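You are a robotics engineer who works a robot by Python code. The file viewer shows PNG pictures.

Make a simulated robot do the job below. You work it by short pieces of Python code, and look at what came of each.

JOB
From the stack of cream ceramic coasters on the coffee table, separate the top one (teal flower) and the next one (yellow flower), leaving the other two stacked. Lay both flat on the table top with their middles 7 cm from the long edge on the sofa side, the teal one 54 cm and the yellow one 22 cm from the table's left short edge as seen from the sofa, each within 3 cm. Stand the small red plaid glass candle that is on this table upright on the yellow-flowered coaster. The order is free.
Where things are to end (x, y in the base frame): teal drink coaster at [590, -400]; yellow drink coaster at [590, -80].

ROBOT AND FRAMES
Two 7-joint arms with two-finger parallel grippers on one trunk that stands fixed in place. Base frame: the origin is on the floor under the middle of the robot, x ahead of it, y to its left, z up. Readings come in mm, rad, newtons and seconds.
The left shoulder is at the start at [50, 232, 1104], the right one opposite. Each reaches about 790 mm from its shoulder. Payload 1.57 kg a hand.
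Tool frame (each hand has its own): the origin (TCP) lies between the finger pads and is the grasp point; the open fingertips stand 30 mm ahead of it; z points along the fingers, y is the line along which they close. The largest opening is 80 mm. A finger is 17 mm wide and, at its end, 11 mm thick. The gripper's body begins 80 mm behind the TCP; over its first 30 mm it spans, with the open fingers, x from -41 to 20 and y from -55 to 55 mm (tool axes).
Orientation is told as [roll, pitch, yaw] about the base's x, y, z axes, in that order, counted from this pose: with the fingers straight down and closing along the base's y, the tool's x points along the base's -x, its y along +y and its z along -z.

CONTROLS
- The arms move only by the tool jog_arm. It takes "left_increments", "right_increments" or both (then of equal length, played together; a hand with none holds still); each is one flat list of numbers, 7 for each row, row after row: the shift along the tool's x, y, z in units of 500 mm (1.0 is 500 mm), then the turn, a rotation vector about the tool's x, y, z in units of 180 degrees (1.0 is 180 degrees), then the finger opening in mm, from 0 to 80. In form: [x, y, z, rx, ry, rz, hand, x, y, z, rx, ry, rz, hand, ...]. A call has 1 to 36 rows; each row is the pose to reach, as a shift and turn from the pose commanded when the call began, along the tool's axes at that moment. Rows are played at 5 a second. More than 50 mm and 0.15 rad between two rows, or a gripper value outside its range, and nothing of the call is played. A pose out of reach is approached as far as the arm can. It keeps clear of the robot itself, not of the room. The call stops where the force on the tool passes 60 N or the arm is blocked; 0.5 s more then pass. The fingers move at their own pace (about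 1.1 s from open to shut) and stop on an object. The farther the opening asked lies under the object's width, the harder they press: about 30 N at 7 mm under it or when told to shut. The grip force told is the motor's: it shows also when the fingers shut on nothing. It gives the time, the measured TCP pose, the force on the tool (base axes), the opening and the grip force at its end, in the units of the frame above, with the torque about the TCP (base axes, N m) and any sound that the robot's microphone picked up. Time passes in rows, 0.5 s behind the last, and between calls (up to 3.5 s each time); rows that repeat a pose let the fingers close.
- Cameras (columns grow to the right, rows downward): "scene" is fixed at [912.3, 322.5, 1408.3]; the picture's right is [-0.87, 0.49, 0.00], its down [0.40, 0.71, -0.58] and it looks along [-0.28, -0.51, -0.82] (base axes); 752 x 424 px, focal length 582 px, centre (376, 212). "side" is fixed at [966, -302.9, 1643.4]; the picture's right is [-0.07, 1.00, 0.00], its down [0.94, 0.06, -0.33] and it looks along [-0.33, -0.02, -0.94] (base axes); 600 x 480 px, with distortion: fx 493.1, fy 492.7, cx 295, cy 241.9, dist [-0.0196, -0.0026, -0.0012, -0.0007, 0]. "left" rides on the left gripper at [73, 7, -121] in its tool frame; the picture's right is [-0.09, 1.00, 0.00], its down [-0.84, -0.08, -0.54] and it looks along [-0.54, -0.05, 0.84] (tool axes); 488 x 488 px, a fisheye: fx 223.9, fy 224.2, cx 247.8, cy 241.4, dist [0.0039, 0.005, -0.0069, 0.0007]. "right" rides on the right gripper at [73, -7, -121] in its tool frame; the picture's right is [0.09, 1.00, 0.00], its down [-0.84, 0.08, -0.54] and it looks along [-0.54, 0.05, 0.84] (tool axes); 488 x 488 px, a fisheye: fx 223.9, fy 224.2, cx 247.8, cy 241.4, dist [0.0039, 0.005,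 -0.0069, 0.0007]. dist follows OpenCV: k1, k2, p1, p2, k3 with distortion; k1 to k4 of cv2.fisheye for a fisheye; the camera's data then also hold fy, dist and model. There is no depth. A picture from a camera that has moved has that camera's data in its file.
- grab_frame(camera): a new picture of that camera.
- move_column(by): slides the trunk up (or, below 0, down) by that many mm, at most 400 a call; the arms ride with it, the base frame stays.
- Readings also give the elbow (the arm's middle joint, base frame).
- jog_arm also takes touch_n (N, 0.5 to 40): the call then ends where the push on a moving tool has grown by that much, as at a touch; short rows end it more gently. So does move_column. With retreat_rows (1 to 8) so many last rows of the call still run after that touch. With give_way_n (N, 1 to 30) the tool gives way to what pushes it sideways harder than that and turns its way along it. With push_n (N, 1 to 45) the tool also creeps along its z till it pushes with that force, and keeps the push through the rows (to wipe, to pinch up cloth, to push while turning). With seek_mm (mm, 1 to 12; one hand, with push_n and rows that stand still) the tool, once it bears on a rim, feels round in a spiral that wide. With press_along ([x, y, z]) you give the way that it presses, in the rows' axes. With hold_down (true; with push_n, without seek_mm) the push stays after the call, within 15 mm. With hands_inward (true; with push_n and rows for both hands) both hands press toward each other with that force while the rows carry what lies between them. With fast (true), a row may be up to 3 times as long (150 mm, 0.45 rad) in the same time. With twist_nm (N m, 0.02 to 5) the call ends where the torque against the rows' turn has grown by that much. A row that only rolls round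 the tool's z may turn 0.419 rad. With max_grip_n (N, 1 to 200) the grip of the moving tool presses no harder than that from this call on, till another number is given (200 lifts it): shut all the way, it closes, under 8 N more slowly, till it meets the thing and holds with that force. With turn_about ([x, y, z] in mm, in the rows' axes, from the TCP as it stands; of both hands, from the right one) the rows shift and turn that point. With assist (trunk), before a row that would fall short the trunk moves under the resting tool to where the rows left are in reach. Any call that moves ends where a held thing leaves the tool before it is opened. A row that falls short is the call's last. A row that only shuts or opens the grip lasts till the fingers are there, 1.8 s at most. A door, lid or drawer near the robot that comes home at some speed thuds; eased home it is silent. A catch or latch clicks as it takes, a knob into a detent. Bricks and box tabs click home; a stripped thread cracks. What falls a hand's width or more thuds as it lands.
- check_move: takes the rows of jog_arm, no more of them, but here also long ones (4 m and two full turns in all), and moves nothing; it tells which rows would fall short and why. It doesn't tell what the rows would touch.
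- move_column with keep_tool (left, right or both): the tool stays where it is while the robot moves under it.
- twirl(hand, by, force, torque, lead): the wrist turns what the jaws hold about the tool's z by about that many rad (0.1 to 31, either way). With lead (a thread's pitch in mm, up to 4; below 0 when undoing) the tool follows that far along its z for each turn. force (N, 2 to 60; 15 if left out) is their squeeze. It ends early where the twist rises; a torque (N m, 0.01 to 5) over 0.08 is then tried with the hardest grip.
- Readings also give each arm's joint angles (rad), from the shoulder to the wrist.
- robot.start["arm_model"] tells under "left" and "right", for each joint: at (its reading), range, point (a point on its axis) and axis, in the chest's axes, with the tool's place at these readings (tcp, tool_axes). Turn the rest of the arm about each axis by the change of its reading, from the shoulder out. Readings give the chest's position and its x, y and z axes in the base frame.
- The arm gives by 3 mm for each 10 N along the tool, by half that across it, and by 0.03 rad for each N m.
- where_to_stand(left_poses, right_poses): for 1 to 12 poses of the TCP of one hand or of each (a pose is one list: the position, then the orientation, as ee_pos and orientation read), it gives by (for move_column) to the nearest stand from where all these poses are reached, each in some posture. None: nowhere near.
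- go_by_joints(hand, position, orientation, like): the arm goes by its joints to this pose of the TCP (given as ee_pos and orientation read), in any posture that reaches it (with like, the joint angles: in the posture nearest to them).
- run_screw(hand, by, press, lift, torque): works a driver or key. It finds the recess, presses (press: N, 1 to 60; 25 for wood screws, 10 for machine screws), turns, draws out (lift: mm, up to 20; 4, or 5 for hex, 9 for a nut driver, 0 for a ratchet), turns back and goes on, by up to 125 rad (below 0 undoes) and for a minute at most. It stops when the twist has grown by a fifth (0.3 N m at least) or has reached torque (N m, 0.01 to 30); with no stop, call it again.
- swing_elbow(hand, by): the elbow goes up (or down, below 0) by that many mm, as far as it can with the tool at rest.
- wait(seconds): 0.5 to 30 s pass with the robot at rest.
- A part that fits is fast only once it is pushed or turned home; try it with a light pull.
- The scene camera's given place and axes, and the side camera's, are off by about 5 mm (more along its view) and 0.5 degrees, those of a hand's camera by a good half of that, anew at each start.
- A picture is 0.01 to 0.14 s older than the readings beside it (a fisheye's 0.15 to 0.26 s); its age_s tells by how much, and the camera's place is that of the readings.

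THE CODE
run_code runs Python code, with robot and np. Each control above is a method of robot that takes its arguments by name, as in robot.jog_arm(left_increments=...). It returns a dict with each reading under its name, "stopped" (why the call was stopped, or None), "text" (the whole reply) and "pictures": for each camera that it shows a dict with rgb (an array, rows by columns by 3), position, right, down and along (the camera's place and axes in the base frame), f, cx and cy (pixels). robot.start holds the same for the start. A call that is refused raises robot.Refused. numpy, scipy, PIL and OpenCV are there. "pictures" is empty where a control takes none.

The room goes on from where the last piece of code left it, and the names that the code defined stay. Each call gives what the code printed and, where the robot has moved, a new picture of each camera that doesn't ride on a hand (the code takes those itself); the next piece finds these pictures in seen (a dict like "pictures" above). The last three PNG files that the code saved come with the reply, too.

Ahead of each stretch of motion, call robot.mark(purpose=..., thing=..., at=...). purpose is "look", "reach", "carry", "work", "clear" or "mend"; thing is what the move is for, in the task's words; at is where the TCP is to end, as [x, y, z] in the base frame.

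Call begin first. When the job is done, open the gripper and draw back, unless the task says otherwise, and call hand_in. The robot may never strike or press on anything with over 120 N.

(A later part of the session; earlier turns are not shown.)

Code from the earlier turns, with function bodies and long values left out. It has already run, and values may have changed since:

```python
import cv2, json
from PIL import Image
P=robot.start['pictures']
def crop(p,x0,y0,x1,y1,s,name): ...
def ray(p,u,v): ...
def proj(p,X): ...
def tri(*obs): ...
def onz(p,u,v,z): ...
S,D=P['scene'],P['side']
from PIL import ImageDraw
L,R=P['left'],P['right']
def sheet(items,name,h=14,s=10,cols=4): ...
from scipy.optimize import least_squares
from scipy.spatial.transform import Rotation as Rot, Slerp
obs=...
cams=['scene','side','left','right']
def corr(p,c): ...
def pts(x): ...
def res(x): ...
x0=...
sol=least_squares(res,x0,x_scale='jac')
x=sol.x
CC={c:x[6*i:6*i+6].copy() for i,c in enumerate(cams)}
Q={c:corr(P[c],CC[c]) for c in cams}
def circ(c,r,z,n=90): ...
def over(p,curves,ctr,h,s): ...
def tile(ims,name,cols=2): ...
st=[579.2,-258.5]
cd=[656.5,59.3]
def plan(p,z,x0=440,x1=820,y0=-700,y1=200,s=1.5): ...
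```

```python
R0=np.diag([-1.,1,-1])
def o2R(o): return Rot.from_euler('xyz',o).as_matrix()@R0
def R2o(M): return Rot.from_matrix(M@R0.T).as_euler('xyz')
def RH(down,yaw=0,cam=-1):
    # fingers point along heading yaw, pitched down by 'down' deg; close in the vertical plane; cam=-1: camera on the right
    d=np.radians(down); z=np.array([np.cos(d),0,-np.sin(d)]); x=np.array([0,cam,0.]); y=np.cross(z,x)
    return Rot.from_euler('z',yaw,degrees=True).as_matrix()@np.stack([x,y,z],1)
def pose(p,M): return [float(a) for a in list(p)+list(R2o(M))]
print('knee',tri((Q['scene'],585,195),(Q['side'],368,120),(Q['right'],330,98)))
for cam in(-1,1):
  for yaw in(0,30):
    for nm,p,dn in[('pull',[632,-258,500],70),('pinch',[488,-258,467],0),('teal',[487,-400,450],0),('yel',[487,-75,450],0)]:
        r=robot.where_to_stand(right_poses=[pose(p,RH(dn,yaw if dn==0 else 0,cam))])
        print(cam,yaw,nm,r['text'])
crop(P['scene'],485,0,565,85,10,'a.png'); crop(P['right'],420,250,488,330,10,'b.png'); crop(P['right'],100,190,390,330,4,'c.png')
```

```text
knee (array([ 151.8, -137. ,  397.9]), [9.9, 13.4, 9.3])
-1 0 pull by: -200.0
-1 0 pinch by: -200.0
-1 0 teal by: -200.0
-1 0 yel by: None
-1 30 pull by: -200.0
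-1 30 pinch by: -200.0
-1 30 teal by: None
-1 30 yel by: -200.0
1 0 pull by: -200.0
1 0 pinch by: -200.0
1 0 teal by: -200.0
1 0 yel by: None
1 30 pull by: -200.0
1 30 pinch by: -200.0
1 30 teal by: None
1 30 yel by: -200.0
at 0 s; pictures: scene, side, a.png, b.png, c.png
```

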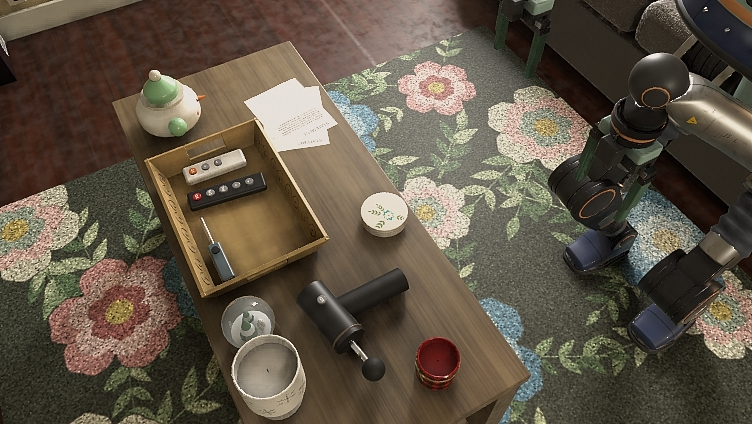

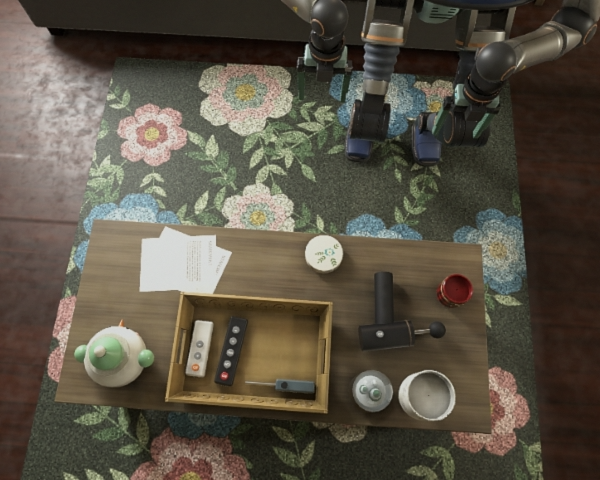

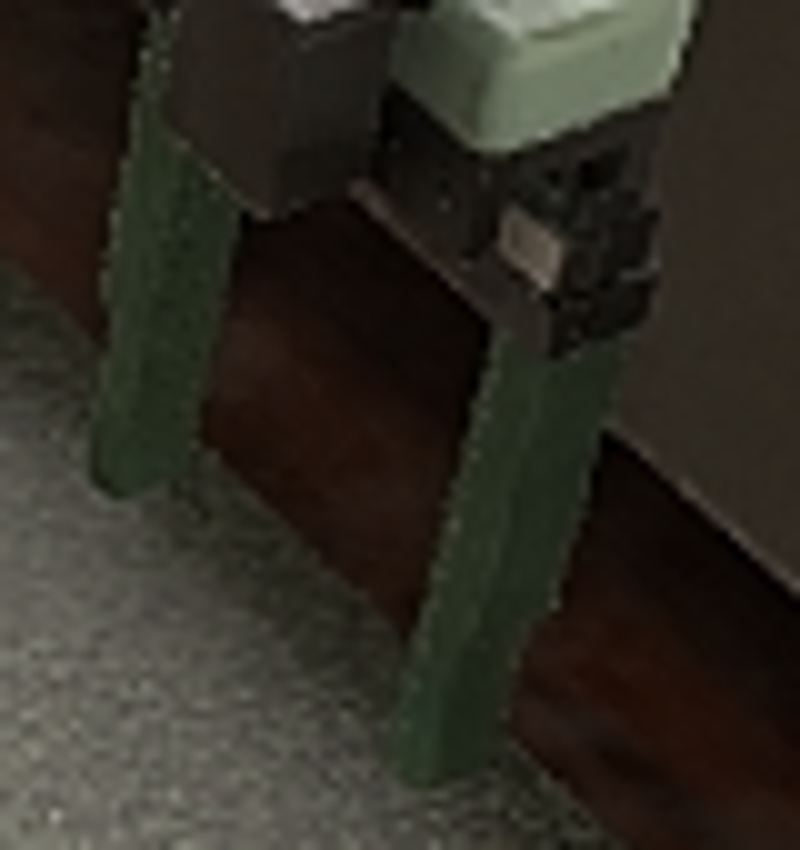

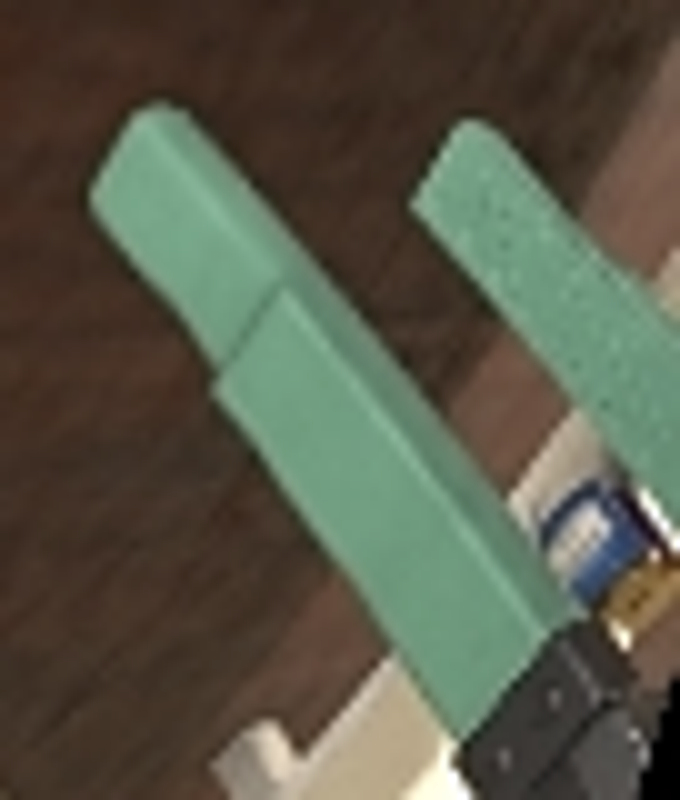

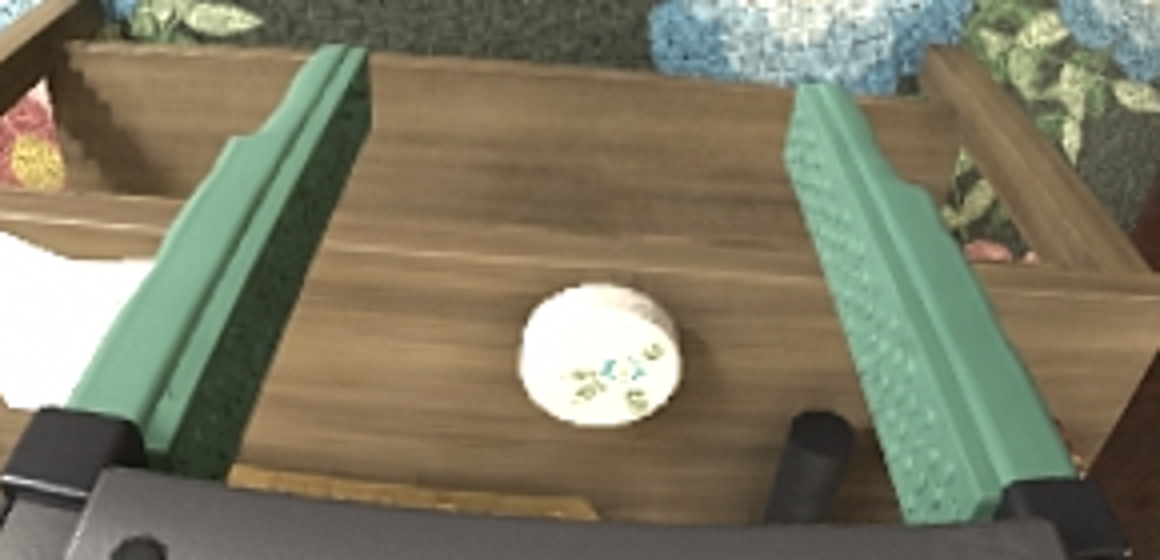

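```python
def hd(yaw): return np.array([np.cos(np.radians(yaw)),np.sin(np.radians(yaw)),0])
for nm,c in[('pinch',[545,-258,462]),('teal',[542,-400,449]),('teal385',[542,-385,449]),('yel75',[542,-75,449]),('yel95',[542,-95,449]),('yel120',[542,-120,449])]:
    out=[]
    for yaw in(-20,-10,0,10,15,20,25,30,40,50):
        p=np.array(c)-56*hd(yaw)
        r=robot.where_to_stand(right_poses=[pose(p,RH(0,yaw,-1))])
        r2=robot.where_to_stand(right_poses=[pose(p-30*hd(yaw),RH(0,yaw,-1))])
        out.append((yaw,r['by'],r2['by']))
    print(nm,out)
for dn in(90,80,70,60):
    print(dn,'pull',robot.where_to_stand(right_poses=[pose([640,-258,497],RH(dn,0,-1))])['text'])
for pit in(0,15,25,35,45,60):
  for yaw in(0,-20):
    M=Rot.from_euler('yz',[-pit,yaw],degrees=True).as_matrix()@R0
    print(pit,yaw,'candle',[robot.where_to_stand(left_poses=[pose(p,M)])['by'] for p in([656,59,490],[580,-73,496])])
```

```text
pinch [(-20, -200.0, -200.0), (-10, -200.0, -200.0), (0, -200.0, -200.0), (10, -200.0, -200.0), (15, -200.0, -200.0), (20, -200.0, -200.0), (25, -200.0, -200.0), (30, -200.0, -200.0), (40, None, None), (50, None, None)]
teal [(-20, -200.0, -200.0), (-10, -200.0, -200.0), (0, -200.0, -200.0), (10, None, -200.0), (15, None, None), (20, None, None), (25, None, None), (30, None, None), (40, None, None), (50, None, None)]
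teal385 [(-20, -200.0, -200.0), (-10, -200.0, -200.0), (0, -200.0, -200.0), (10, -200.0, -200.0), (15, None, -200.0), (20, None, None), (25, None, None), (30, None, None), (40, None, None), (50, None, None)]
yel75 [(-20, None, None), (-10, None, None), (0, None, None), (10, -200.0, None), (15, -200.0, None), (20, -200.0, -200.0), (25, -200.0, -200.0), (30, -200.0, -200.0), (40, -200.0, -200.0), (50, None, -200.0)]
yel95 [(-20, None, None), (-10, None, None), (0, None, None), (10, -200.0, None), (15, -200.0, -200.0), (20, -200.0, -200.0), (25, -200.0, -200.0), (30, -200.0, -200.0), (40, -200.0, -200.0), (50, None, None)]
yel120 [(-20, None, None), (-10, None, None), (0, -200.0, None), (10, -200.0, -200.0), (15, -200.0, -200.0), (20, -200.0, -200.0), (25, -200.0, -200.0), (30, -200.0, -200.0), (40, -200.0, -200.0), (50, None, None)]
90 pull by: None
80 pull by: None
70 pull by: None
60 pull by: -200.0
0 0 candle [None, None]
0 -20 candle [None, None]
15 0 candle [None, None]
15 -20 candle [None, None]
25 0 candle [None, None]
25 -20 candle [None, None]
35 0 candle [None, None]
35 -20 candle [None, -200.0]
45 0 candle [None, None]
45 -20 candle [-200.0, -200.0]
60 0 candle [None, None]
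60 -20 candle [-200.0, -200.0]
at 0 s; pictures: scene, side
```

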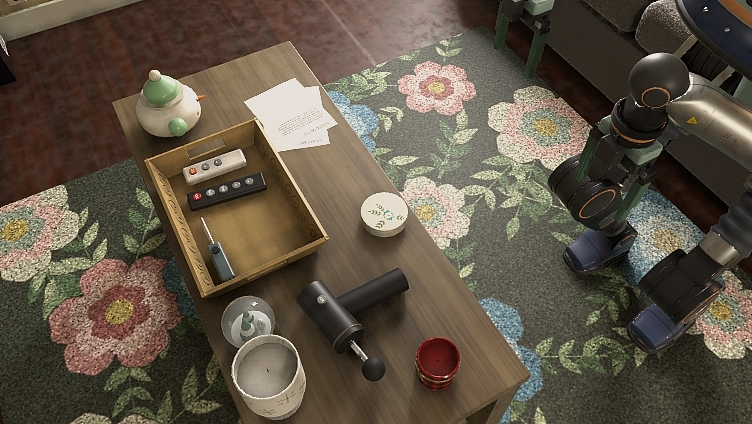

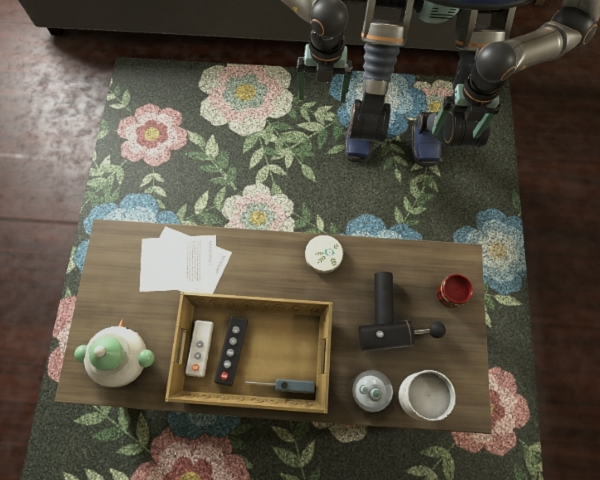

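```python
robot.mark(purpose='reach',thing='teal drink coaster',at=[293,-288,476])
last=robot.move_column(by=-260)
print(last['text'])
```

```text
time: 3.2
left_ee_pos: [347.1, 16.0, 501.3]
left_orientation: [-0.001, -0.001, -0.001]
left_contact_force: [0.2, -0.3, 0.5]
left_ft_torque: [-0.02, 0.0, 0.02]
left_gripper_width: 80.0
left_grasp_force: 0.0
left_joint angles: [0.368, 0.01, -0.803, 1.714, 0.291, -1.953, 0.876]
left_elbow: [169.7, 222.0, 621.0]
left hand out of reach, approached as far as the arm can: row 1 (row 1: the arm would meet the robot's body; short by 48.0 mm and 0.0 rad)
right_ee_pos: [293.2, -287.6, 525.9]
right_orientation: [-0.001, 0.0, 0.0]
right_contact_force: [-0.7, -0.5, 0.3]
right_ft_torque: [-0.01, 0.01, 0.01]
right_gripper_width: 80.3
right_grasp_force: 0.1
right_joint angles: [0.236, 1.134, -0.696, 2.217, 0.972, -1.51, 0.867]
right_elbow: [97.1, -493.7, 764.4]
trunk travel left (down, up): [-61.0, 382.0]
chest position: [-0.1, -0.1, 892.9]
chest axes: [[1.0, 0.0, 0.0], [0.0, 1.0, 0.0], [0.0, 0.0, 1.0]]
at 3 s; pictures: scene, side
```

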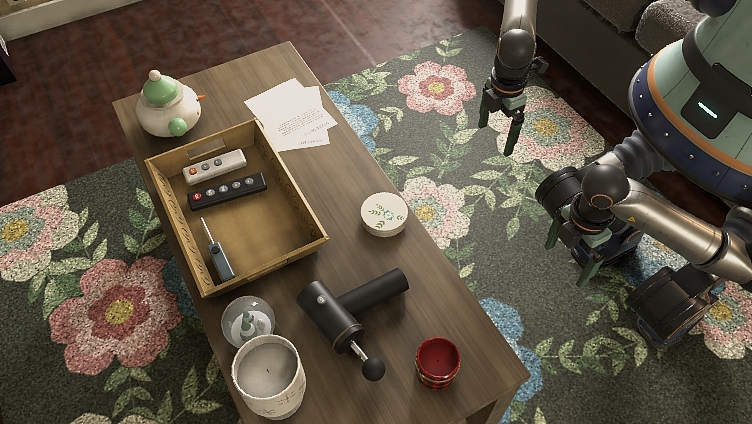

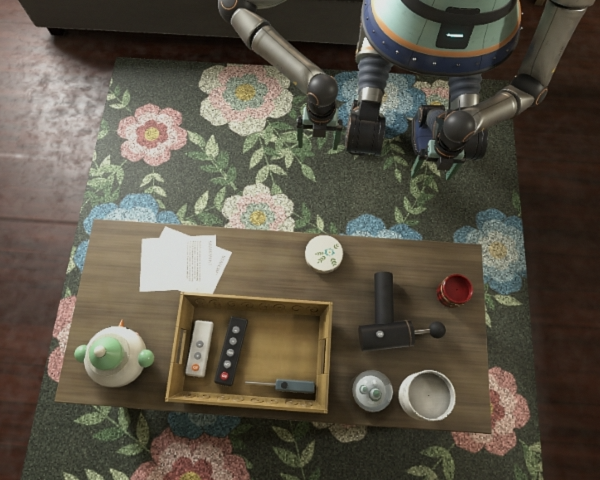

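```python
def cur(h): return np.array(last[h+'_ee_pos'],float),o2R(last[h+'_orientation'])
def torows(h,seq,base=None):
    p0,M0=base if base is not None else cur(h); out=[]
    for p,M,w in seq:
        out+=list(M0.T@(np.array(p,float)-p0)/500)+list(Rot.from_matrix(M0.T@M).as_rotvec()/np.pi)+[w]
    return [float(a) for a in out]
def chk(h,seq):
    r=robot.check_move(**{h+'_increments':torows(h,seq)}); return r['text']
W=20
def hook(c,M,w=W): return np.array(c,float)-M@np.array([0,w/2+11,30])
for cam in(-1,1):
  for dn in(75,70,65):
    M=RH(dn,0,cam); H=RH(0,0,cam)
    seq=[(hook([618,-258,500],M),M,W),(hook([634,-258,460],M),M,W),(hook([592,-258,460],M),M,W),([520,-258,520],RH(35,0,cam),W),([455,-258,467],H,W),([487,-258,467],H,W),([487,-400,475],H,W),([487,-400,449],H,W),([455,-400,449],H,W),([515,-400,475],RH(10,0,cam),W),
      (hook([634,-258,480],M),M,W),([455,-258,461],H,W),([487,-258,461],H,W),([490,-120,470],RH(0,25,cam),W),([490,-120,449],RH(0,25,cam),W),([463,-133,449],RH(0,25,cam),W)]
    print(cam,dn,chk('right',seq))
for c in('left','right'):
    g=robot.grab_frame(camera=c)['pictures'][c]; globals()['g1'+c]=g
crop(g1left,0,0,488,488,2,'a.png');crop(g1right,0,0,488,488,2,'b.png')
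```

```text
-1 75 every row is in reach
-1 70 every row is in reach
-1 65 every row is in reach
1 75 right hand would fall short: row 12 (row 12: the arm would meet the robot's body; short by 21.0 mm and 0.192 rad; another posture of the arm reaches the last pose; with assist the robot looks for a place from which the rows are in reach)
1 70 right hand would fall short: row 12 (row 12: the arm would meet the robot's body; short by 23.0 mm and 0.209 rad; another posture of the arm reaches the last pose; with assist the robot looks for a place from which the rows are in reach)
1 65 right hand would fall short: row 12 (row 12: the arm would meet the robot's body; short by 24.0 mm and 0.192 rad; another posture of the arm reaches the last pose; with assist the robot looks for a place from which the rows are in reach)
at 3 s; pictures: scene, side, a.png, b.png
```

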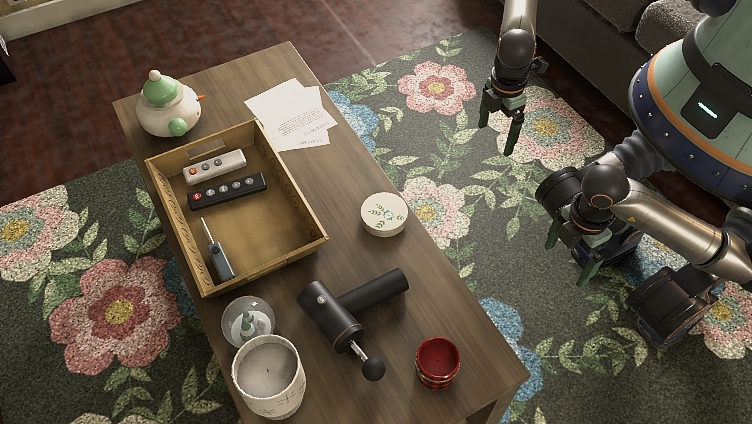

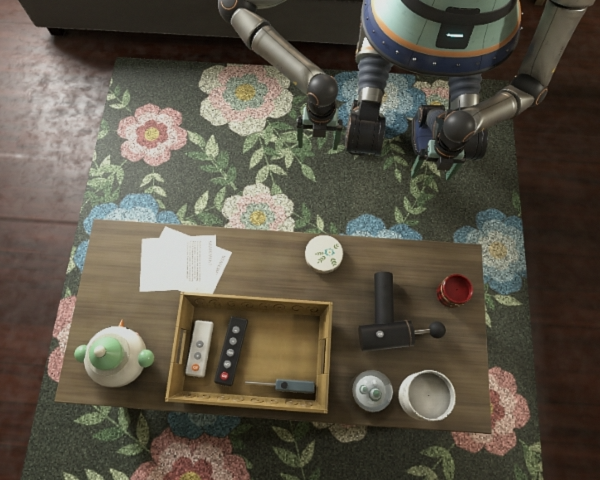

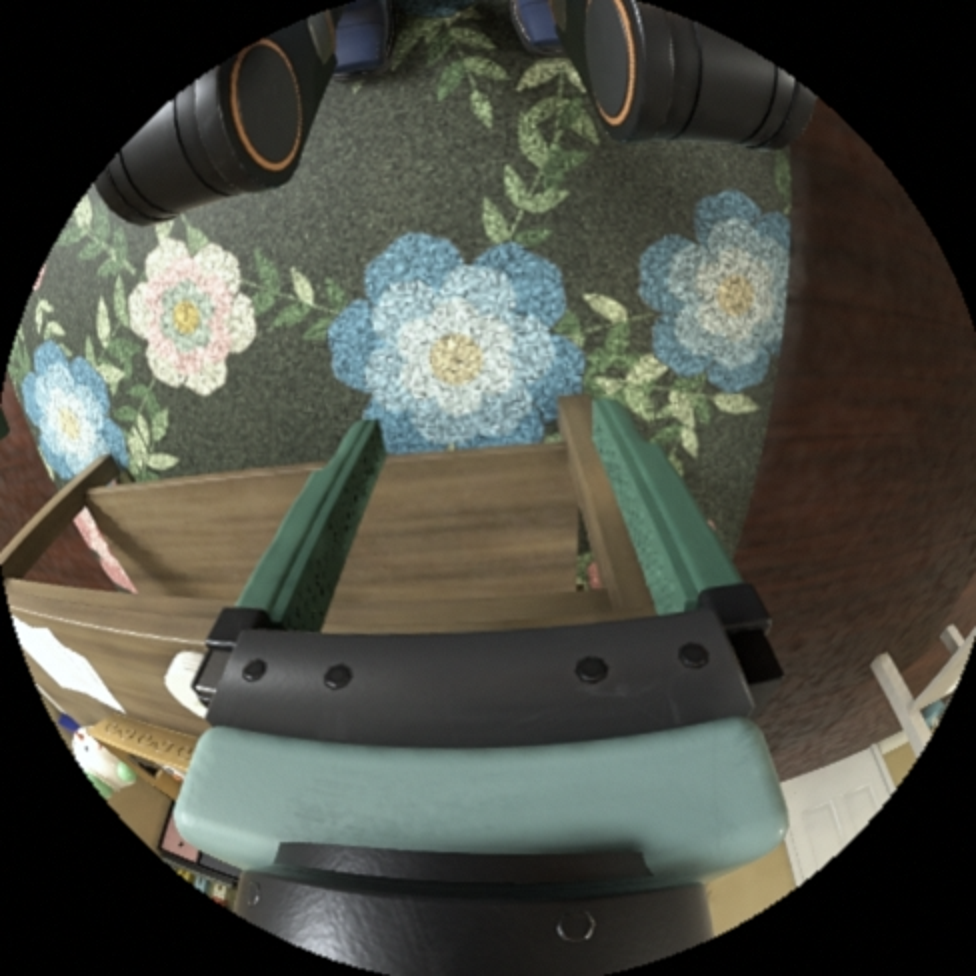

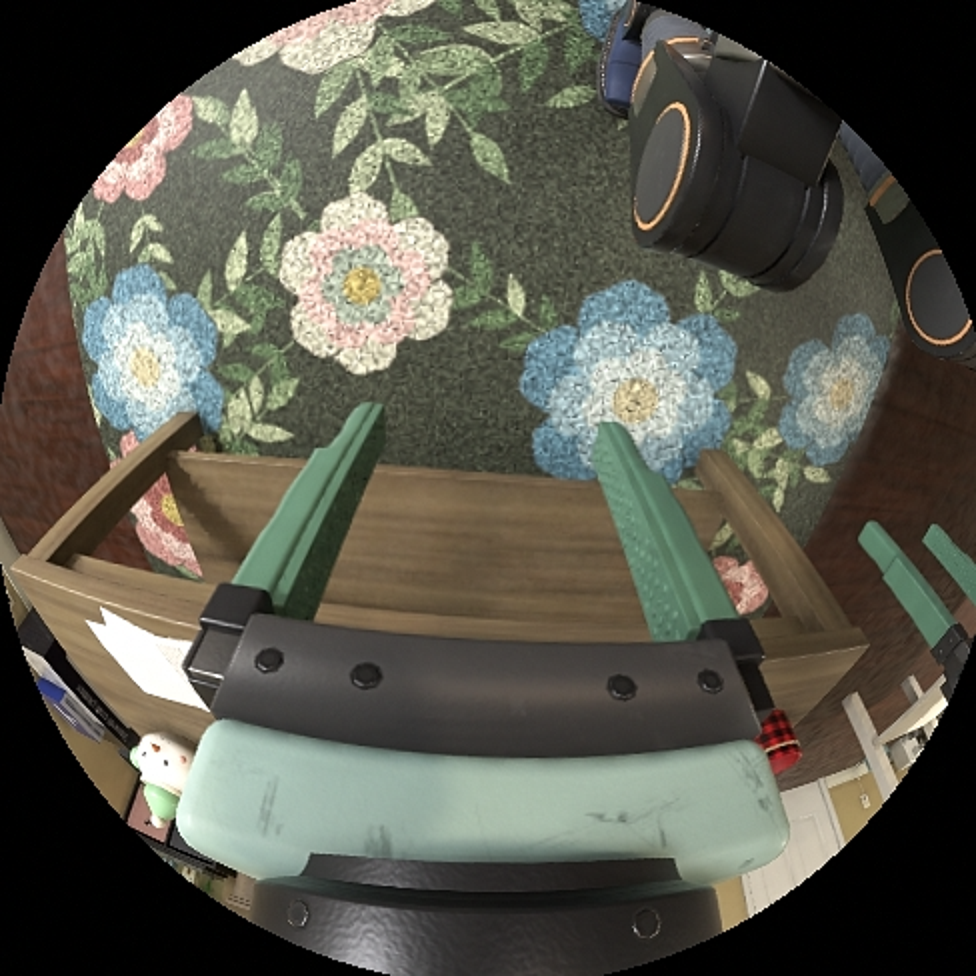

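```python
from scipy.interpolate import PchipInterpolator
def path(h,wps,vmax=40,wmax=0.13,ease=True,nmin=2):
    # smooth rows through waypoints (pos, R, opening)
    p0,M0=cur(h); ps=[p0]+[np.array(w[0],float) for w in wps]; Ms=[M0]+[w[1] for w in wps]
    t=[0]
    for i in range(len(wps)):
        t.append(t[-1]+max(np.linalg.norm(ps[i+1]-ps[i])/vmax,Rot.from_matrix(Ms[i].T@Ms[i+1]).magnitude()/wmax,1e-3))
    t=np.array(t); f=PchipInterpolator(t,np.array(ps)); sl=Slerp(t,Rot.from_matrix(np.array(Ms)))
    n=max(nmin,int(np.ceil(t[-1])))
    while True:
        v=np.ones(n)
        if ease and n>=4: v[0]=.45; v[-1]=.3; v[-2]=.7
        if ease and n>=8: v[1]=.8
        s=np.clip(np.cumsum(v)/v.sum()*t[-1],0,t[-1])
        pp=f(s); RR=sl(s).as_matrix()
        dp=np.linalg.norm(np.diff(np.vstack([p0,pp]),axis=0),axis=1).max()
        da=max(Rot.from_matrix(a.T@b).magnitude() for a,b in zip([M0]+list(RR[:-1]),RR))
        if dp<=min(48,vmax*1.2) and da<=min(.145,wmax*1.1): break
        n+=1
    return [(pp[i],RR[i],wps[min(len(wps)-1,max(0,int(np.searchsorted(t,s[i]-1e-9))-1))][2]) for i in range(n)]
def play(h,seq,**kw):
    global last
    last=robot.jog_arm(**{h+'_increments':torows(h,seq)},**kw)
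    o='left' if h=='right' else 'right'
    print(len(seq),'rows |',' | '.join(l for l in last['text'].split('\n') if not l.startswith(o+'_') and not l.startswith('chest axes') and not l.startswith('trunk')), '| stopped:',last['stopped'])
    return last
def hookpt(w=None):
    p,M=cur('right'); w=last['right_gripper_width'] if w is None else w
    return p+M@np.array([0,w/2+11,30])
def grab(c): return corr(robot.grab_frame(camera=c)['pictures'][c],CC[c])
MP=RH(72)
Mmid=Slerp([0,1],Rot.from_matrix([cur('right')[1],MP]))(0.6).as_matrix()
tgt=hook([617,-258.5,484],MP)
seq=path('right',[([490,-272,555],Mmid,W),(tgt,MP,W)])
print(len(seq),chk('right',seq))
robot.mark(purpose='reach',thing='teal drink coaster',at=list(map(float,tgt)))
play('right',seq); print(hookpt())
g2=grab('right'); crop(g2,0,0,488,488,2,'a.png')
over(g2,[circ(st,47.5,470),circ(st,47.5,446)],[600,-258,470],100,5).save('b.png')
```

```text
13 every row is in reach
13 rows | time: 6.3 | right_ee_pos: [628.2, -259.5, 517.5] | right_orientation: [-0.31, -0.001, 1.569] | right_contact_force: [0.7, 0.7, 0.8] | right_ft_torque: [-0.02, 0.0, -0.01] | right_gripper_width: 20.6 | right_grasp_force: 0.1 | right_joint angles: [1.025, 0.414, -1.014, 0.857, 0.888, -1.173, -1.208] | right_elbow: [292.5, -335.1, 756.1] | right joints allow a turn about the tool's z of: [4.887, -1.92] | chest position: [-0.1, -0.1, 892.8] | stopped: None
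[ 617.067 -259.445  482.432]
at 6 s; pictures: scene, side, a.png, b.png
```

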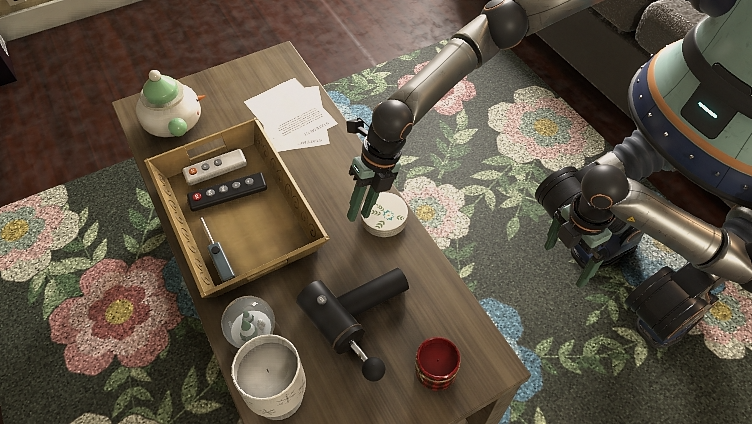

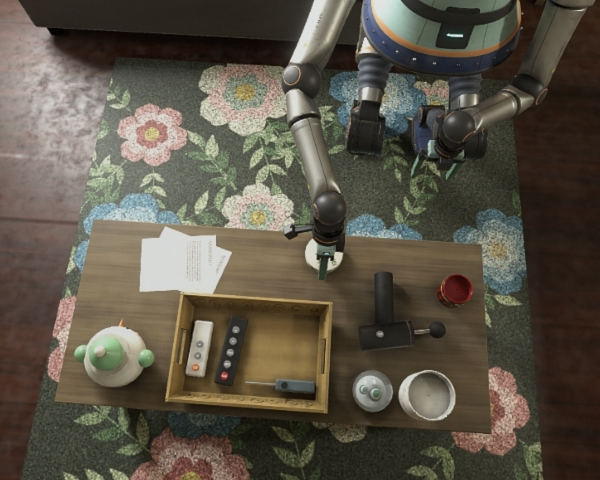

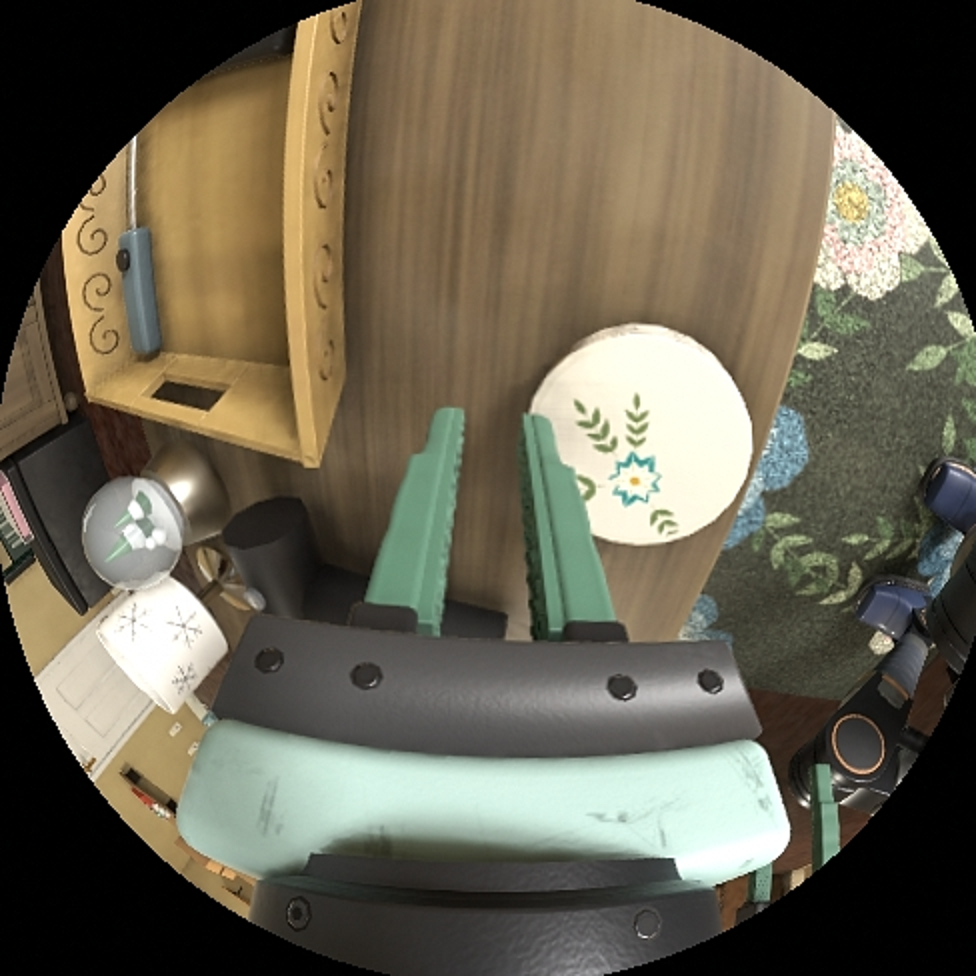

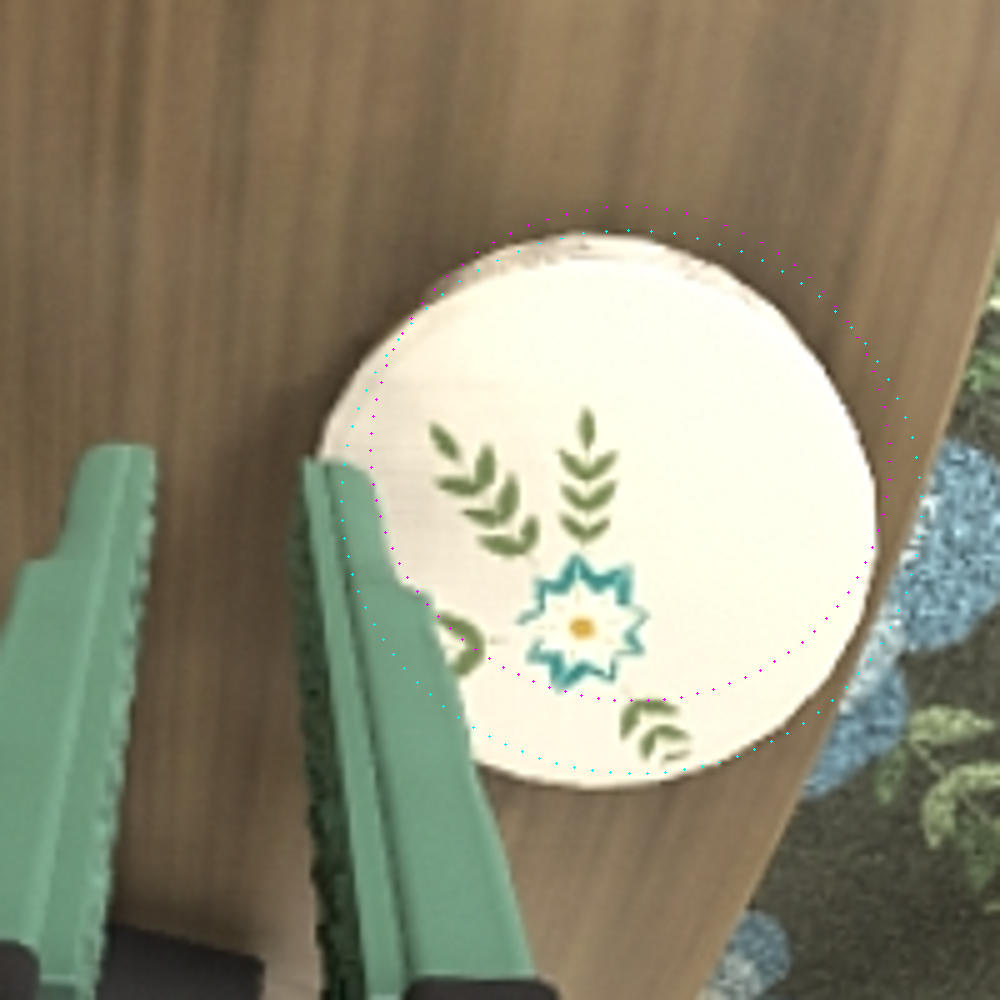

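```python
r=robot.grab_frame(camera='right'); g2raw=r['pictures']['right']; print(r['text'][:600]); g2=corr(g2raw,CC['right'])
def fingers(h,w=None):
    p,M=cur(h); w=last[h+'_gripper_width'] if w is None else w; out=[]
    for s in(-1,1):
        c=np.array([[8.5,s*w/2,30],[8.5,s*(w/2+11),30],[-8.5,s*(w/2+11),30],[-8.5,s*w/2,30],[8.5,s*w/2,30],[8.5,s*w/2,-60]])
        c=np.vstack([np.linspace(a,b,8) for a,b in zip(c[:-1],c[1:])])
        out.append(p+c@M.T)
    return np.vstack(out)
edge=lambda x,z:np.stack([np.full(200,x),np.linspace(-600,140,200),np.full(200,z)],1)
over(g2,[circ(st,47.5,470),circ(st,47.5,446),fingers('right'),edge(521,445)],[600,-258,470],120,5).save('a.png')
s2=dict(seen)
tile([over(corr(seen[c],CC[c]),[fingers('right'),fingers('left')],ctr,36,8) for c in('scene','side') for ctr in([630,-258,490],[347,16,480])],'b.png')
print(proj(g2,[x[35],x[36],x[29]]))
```

```text
taken
[[428.637 100.482]]
at 6 s; pictures: a.png, b.png
```

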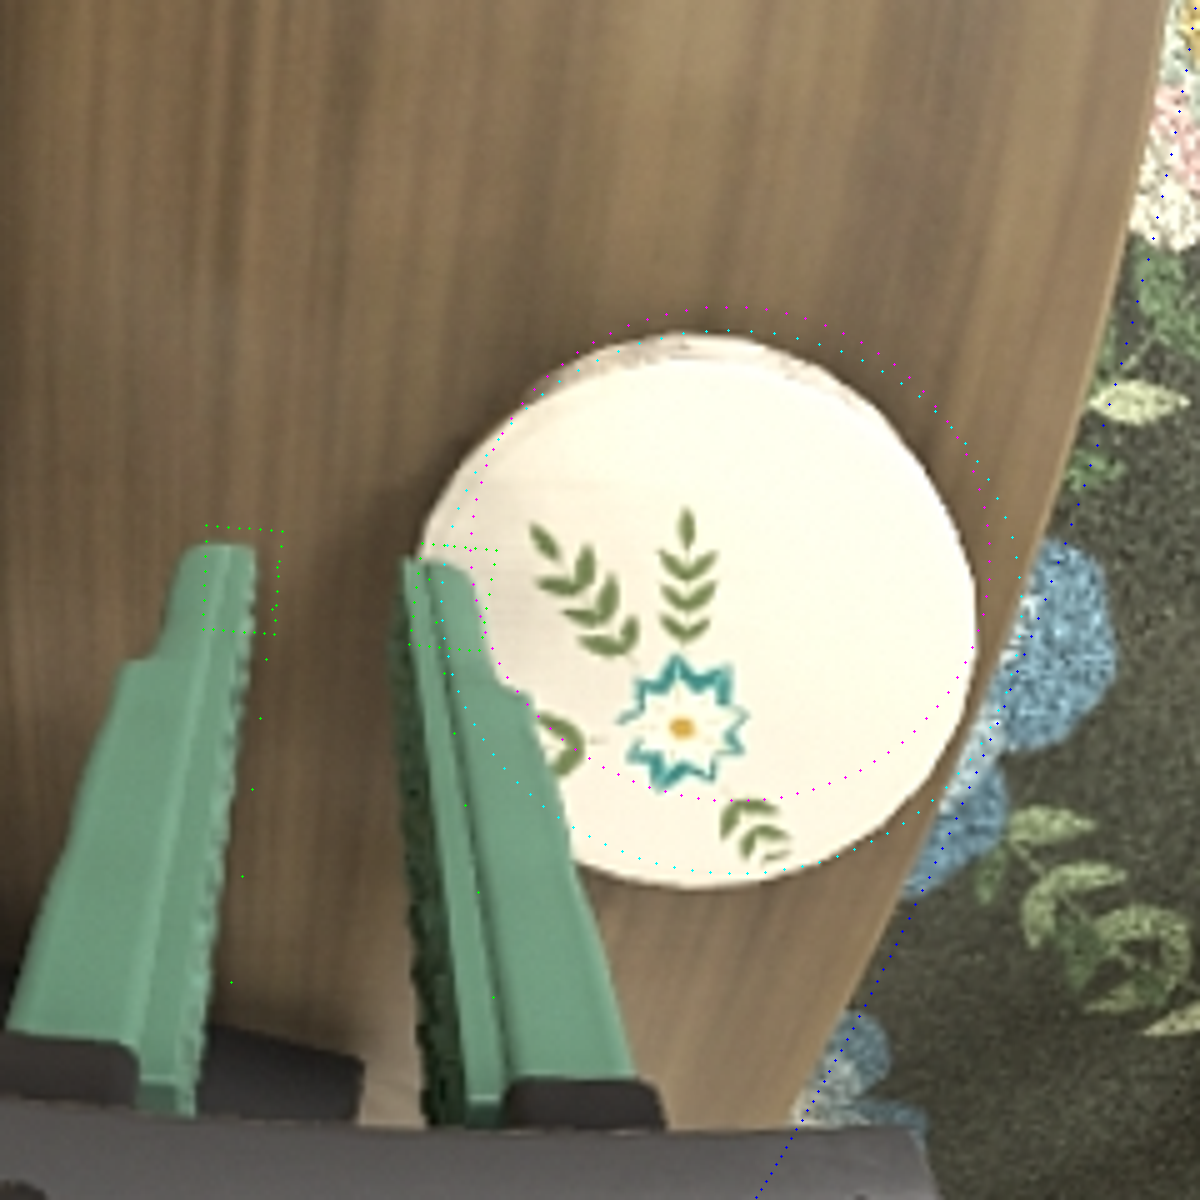

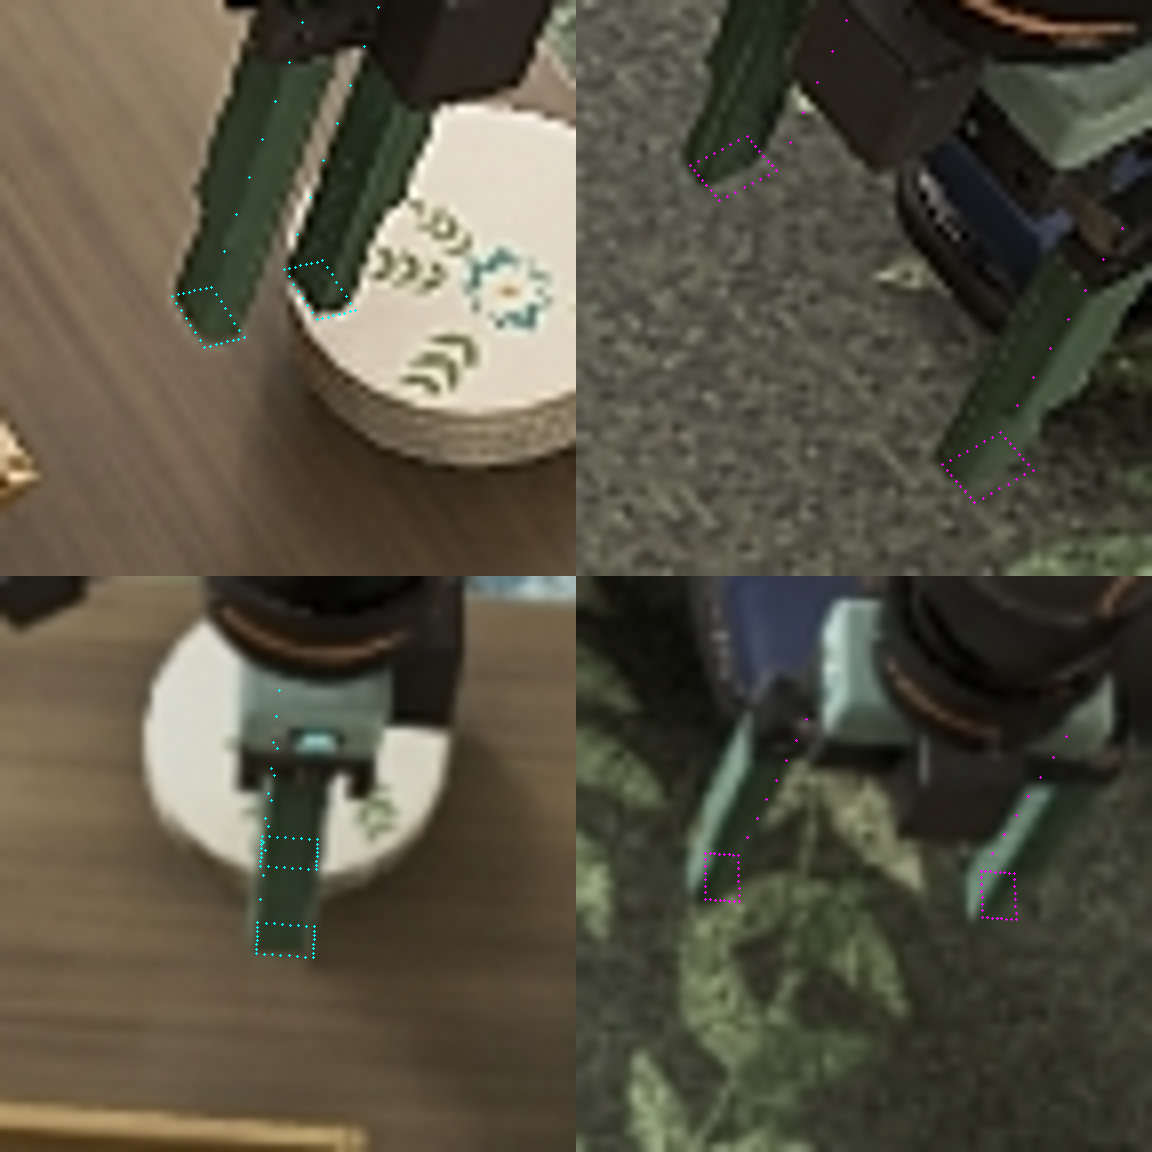

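```python
u,v=proj(g2,[600,-258,470])[0]; ox,oy=int(u)-120,int(v)-120
cv=lambda a,b:(ox+a/5-.5,oy+b/5-.5)
pR,MR=cur('right'); w=20.6
fin=[(pR+MR@np.array([8.5,-w/2,30]),cv(255,544)),(pR+MR@np.array([8.5,w/2,30]),cv(402,557))]
rim=[cv(*a) for a in[(430,533),(500,432),(590,375),(690,360),(800,378),(977,610),(955,752),(880,838),(790,876),(690,888),(590,870)]]
edg=[cv(*a) for a in[(1163,20),(1128,230),(1090,385),(1040,543),(905,890),(800,1105)]]
def res2(y):
    r=list(res(y[:45])); d=pts(y[:45]); C=corr(g2raw,y[18:24]); zt=y[28]; ztop=y[32]
    for X,uv in fin: r+=list((proj(C,X)[0]-uv)/np.array([.5,1.0]))
    r+=list((proj(C,d['flw'])[0]-cv(682,727))/.8)+list((proj(C,d['fWhite'])[0]-(425.5,100.7))/.8)
    for uv in rim: r.append((np.linalg.norm(onz(C,*uv,ztop)[:2]-y[45:47])-y[47])/.8)
    for uv in edg: r.append((onz(C,*uv,zt)[0]-y[24])/1.2)
    r.append((y[47]-47.3)/.5)
    r+=list((proj(corr(S,y[0:6]),[y[45],y[46],ztop])[0]-(384.1,210.7))/.5)+list((proj(corr(D,y[6:12]),[y[45],y[46],ztop])[0]-(323.6,252.3))/.5)
    return np.array(r)
sol=least_squares(res2,np.r_[x,579,-258,47.5],x_scale='jac'); y=sol.x
print(y[:24].reshape(4,6)); print(y[24:33],y[45:]); print(sol.fun.round(1))
CC={c:y[6*i:6*i+6].copy() for i,c in enumerate(cams)}; Q={c:corr(P[c],CC[c]) for c in cams}
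g2=corr(g2raw,CC['right']); st=list(y[45:47])
over(g2,[circ(st,y[47],y[32]),circ(st,y[47],y[28]),fingers('right'),edge(y[24],y[28])],[600,-258,470],120,5).save('a.png')
```

```text
[[ 1.688 -0.196 -7.134 -0.003 -0.007  0.002]
 [ 1.032  0.135  5.946 -0.     0.001 -0.001]
 [ 1.588  0.675  0.438 -0.001  0.004 -0.   ]
 [ 2.701 -1.873  0.484 -0.001 -0.003  0.005]]
[ 522.31   979.499 -859.526  148.625  442.266   -1.259  579.458 -241.133  468.134] [ 581.036 -254.503   47.26 ]
[ 0.8  0.2 -0.9 -0.2 -1.2  0.4 -0.7 -0.1  0.6 -0.6  0.5 -0.3  0.2  0.6  0.4 -0.5 -0.2  0.5  0.  -0.  -0.2  0.4  0.   0.5  0.3  0.6  0.3  0.4 -0.2  0.1 -0.5
  0.2  0.  -0.3 -0.3 -0.3 -0.   0.2 -0.   0.6  0.4  0.2 -0.4  0.2  0.5 -0.2 -0.4 -0.4 -0.1 -0.2 -0.2  0.3  0.2 -0.  -0.3  0.1  0.2 -0.1  0.1  0.2 -0.1 -0.2
  0.5 -0.1 -1.2 -0.5 -1.2  0.3  0.3  0.   1.  -0.1  0.2 -0.2  0.8  0.4  0.1 -0.2  1.2 -0.1  1.4 -1.   0.1 -0.3 -0.8  1.5 -1.5  0.6  2.2  1.1 -0.4 -1.1 -0.8
  0.8 -0.1  1.5  0.4 -0.5 -0.2  0.5  0.1  0.3 -1.2  0.6  0.9 -0.5 -0.5  0.5  1.2  0.5  0.2  0.3 -0.5 -1.6 -0.1 -0.1 -0.2  0.4 -0.2]
at 6 s; pictures: a.png
```

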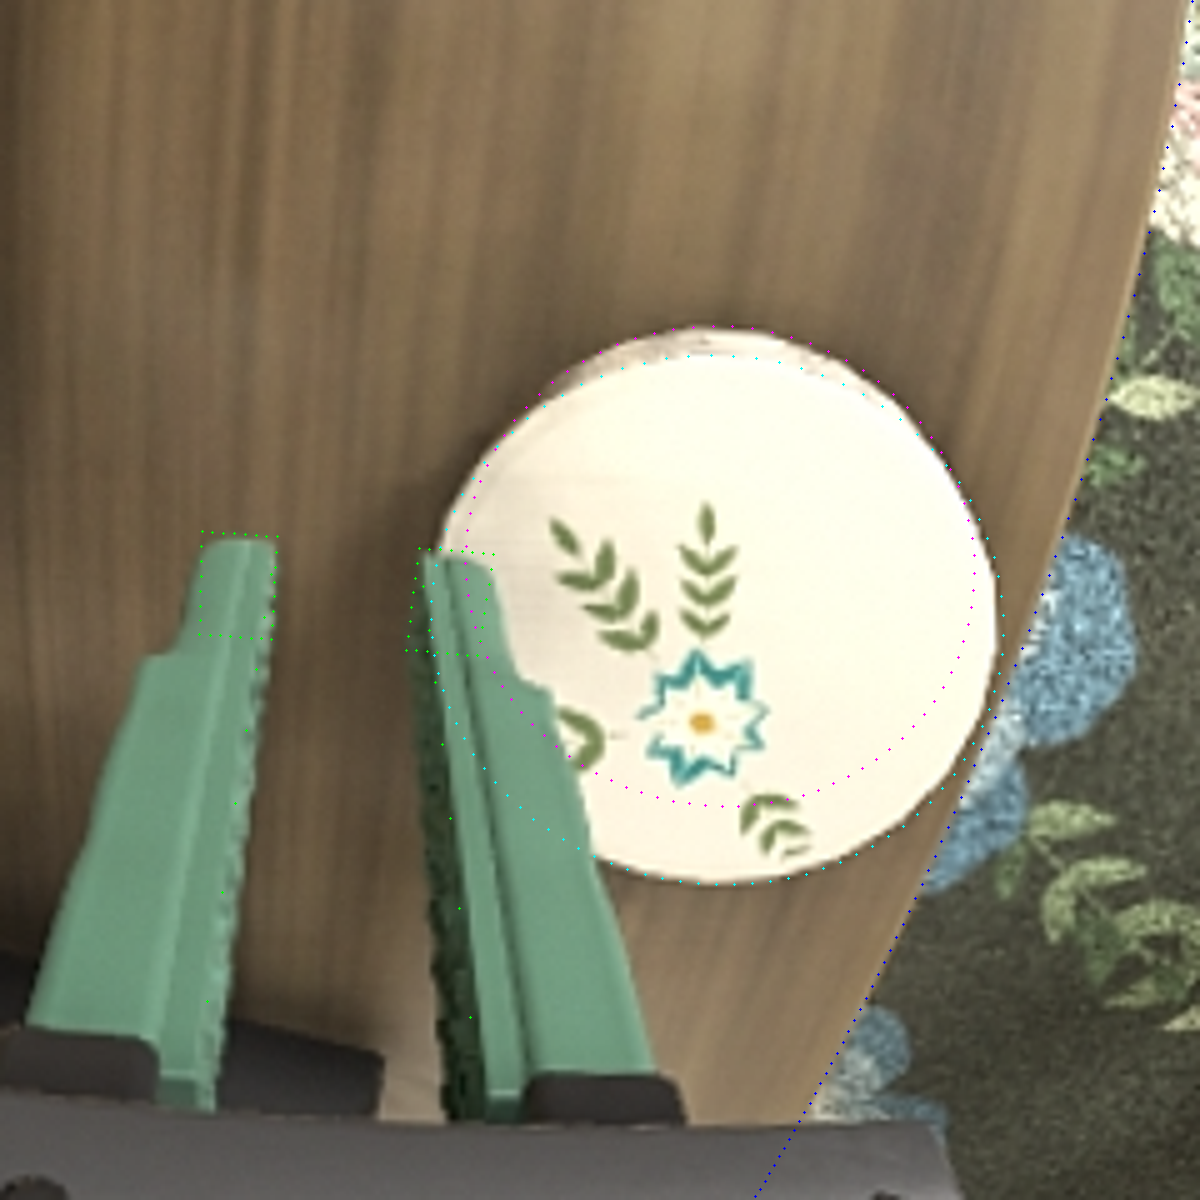

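```python
zs=[478.5,475.5,473.5,472]+list(np.arange(471,461.5,-.8))
seq=[(hook([620.5,-255.5,z] if i else [619,-257,z],MP,20.6),MP,W) for i,z in enumerate(zs)]
robot.mark(purpose='reach',thing='teal drink coaster',at=list(map(float,hook([620.5,-255.5,468],MP))))
play('right',seq,touch_n=2.5); print(hookpt())
g3=grab('right')
over(g3,[circ(st,y[47],y[32]),circ(st,y[47],y[28]),fingers('right'),edge(y[24],y[28])],[600,-258,470],100,5).save('a.png')
```

```text
16 rows | time: 8.0 | right_ee_pos: [630.8, -253.9, 509.4] | right_orientation: [-0.319, 0.003, 1.575] | right_contact_force: [0.9, -0.9, 0.8] | right_ft_torque: [0.0, 0.01, -0.02] | right_gripper_width: 20.6 | right_grasp_force: 0.0 | right_joint angles: [1.021, 0.387, -1.018, 0.817, 0.878, -1.143, -1.218] | right_elbow: [293.4, -326.3, 757.2] | right joints allow a turn about the tool's z of: [4.712, -1.745] | chest position: [-0.1, -0.1, 892.8] | stopped in row 6 (right hand): the force on the tool changed by as much as was asked; the commanded pose now lies on the row's line, as far along as the tool got | stopped: stopped in row 6 (right hand): the force on the tool changed by as much as was asked; the commanded pose now lies on the row's line, as far along as the tool got
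[ 619.984 -254.051  474.234]
at 8 s; pictures: scene, side, a.png
```

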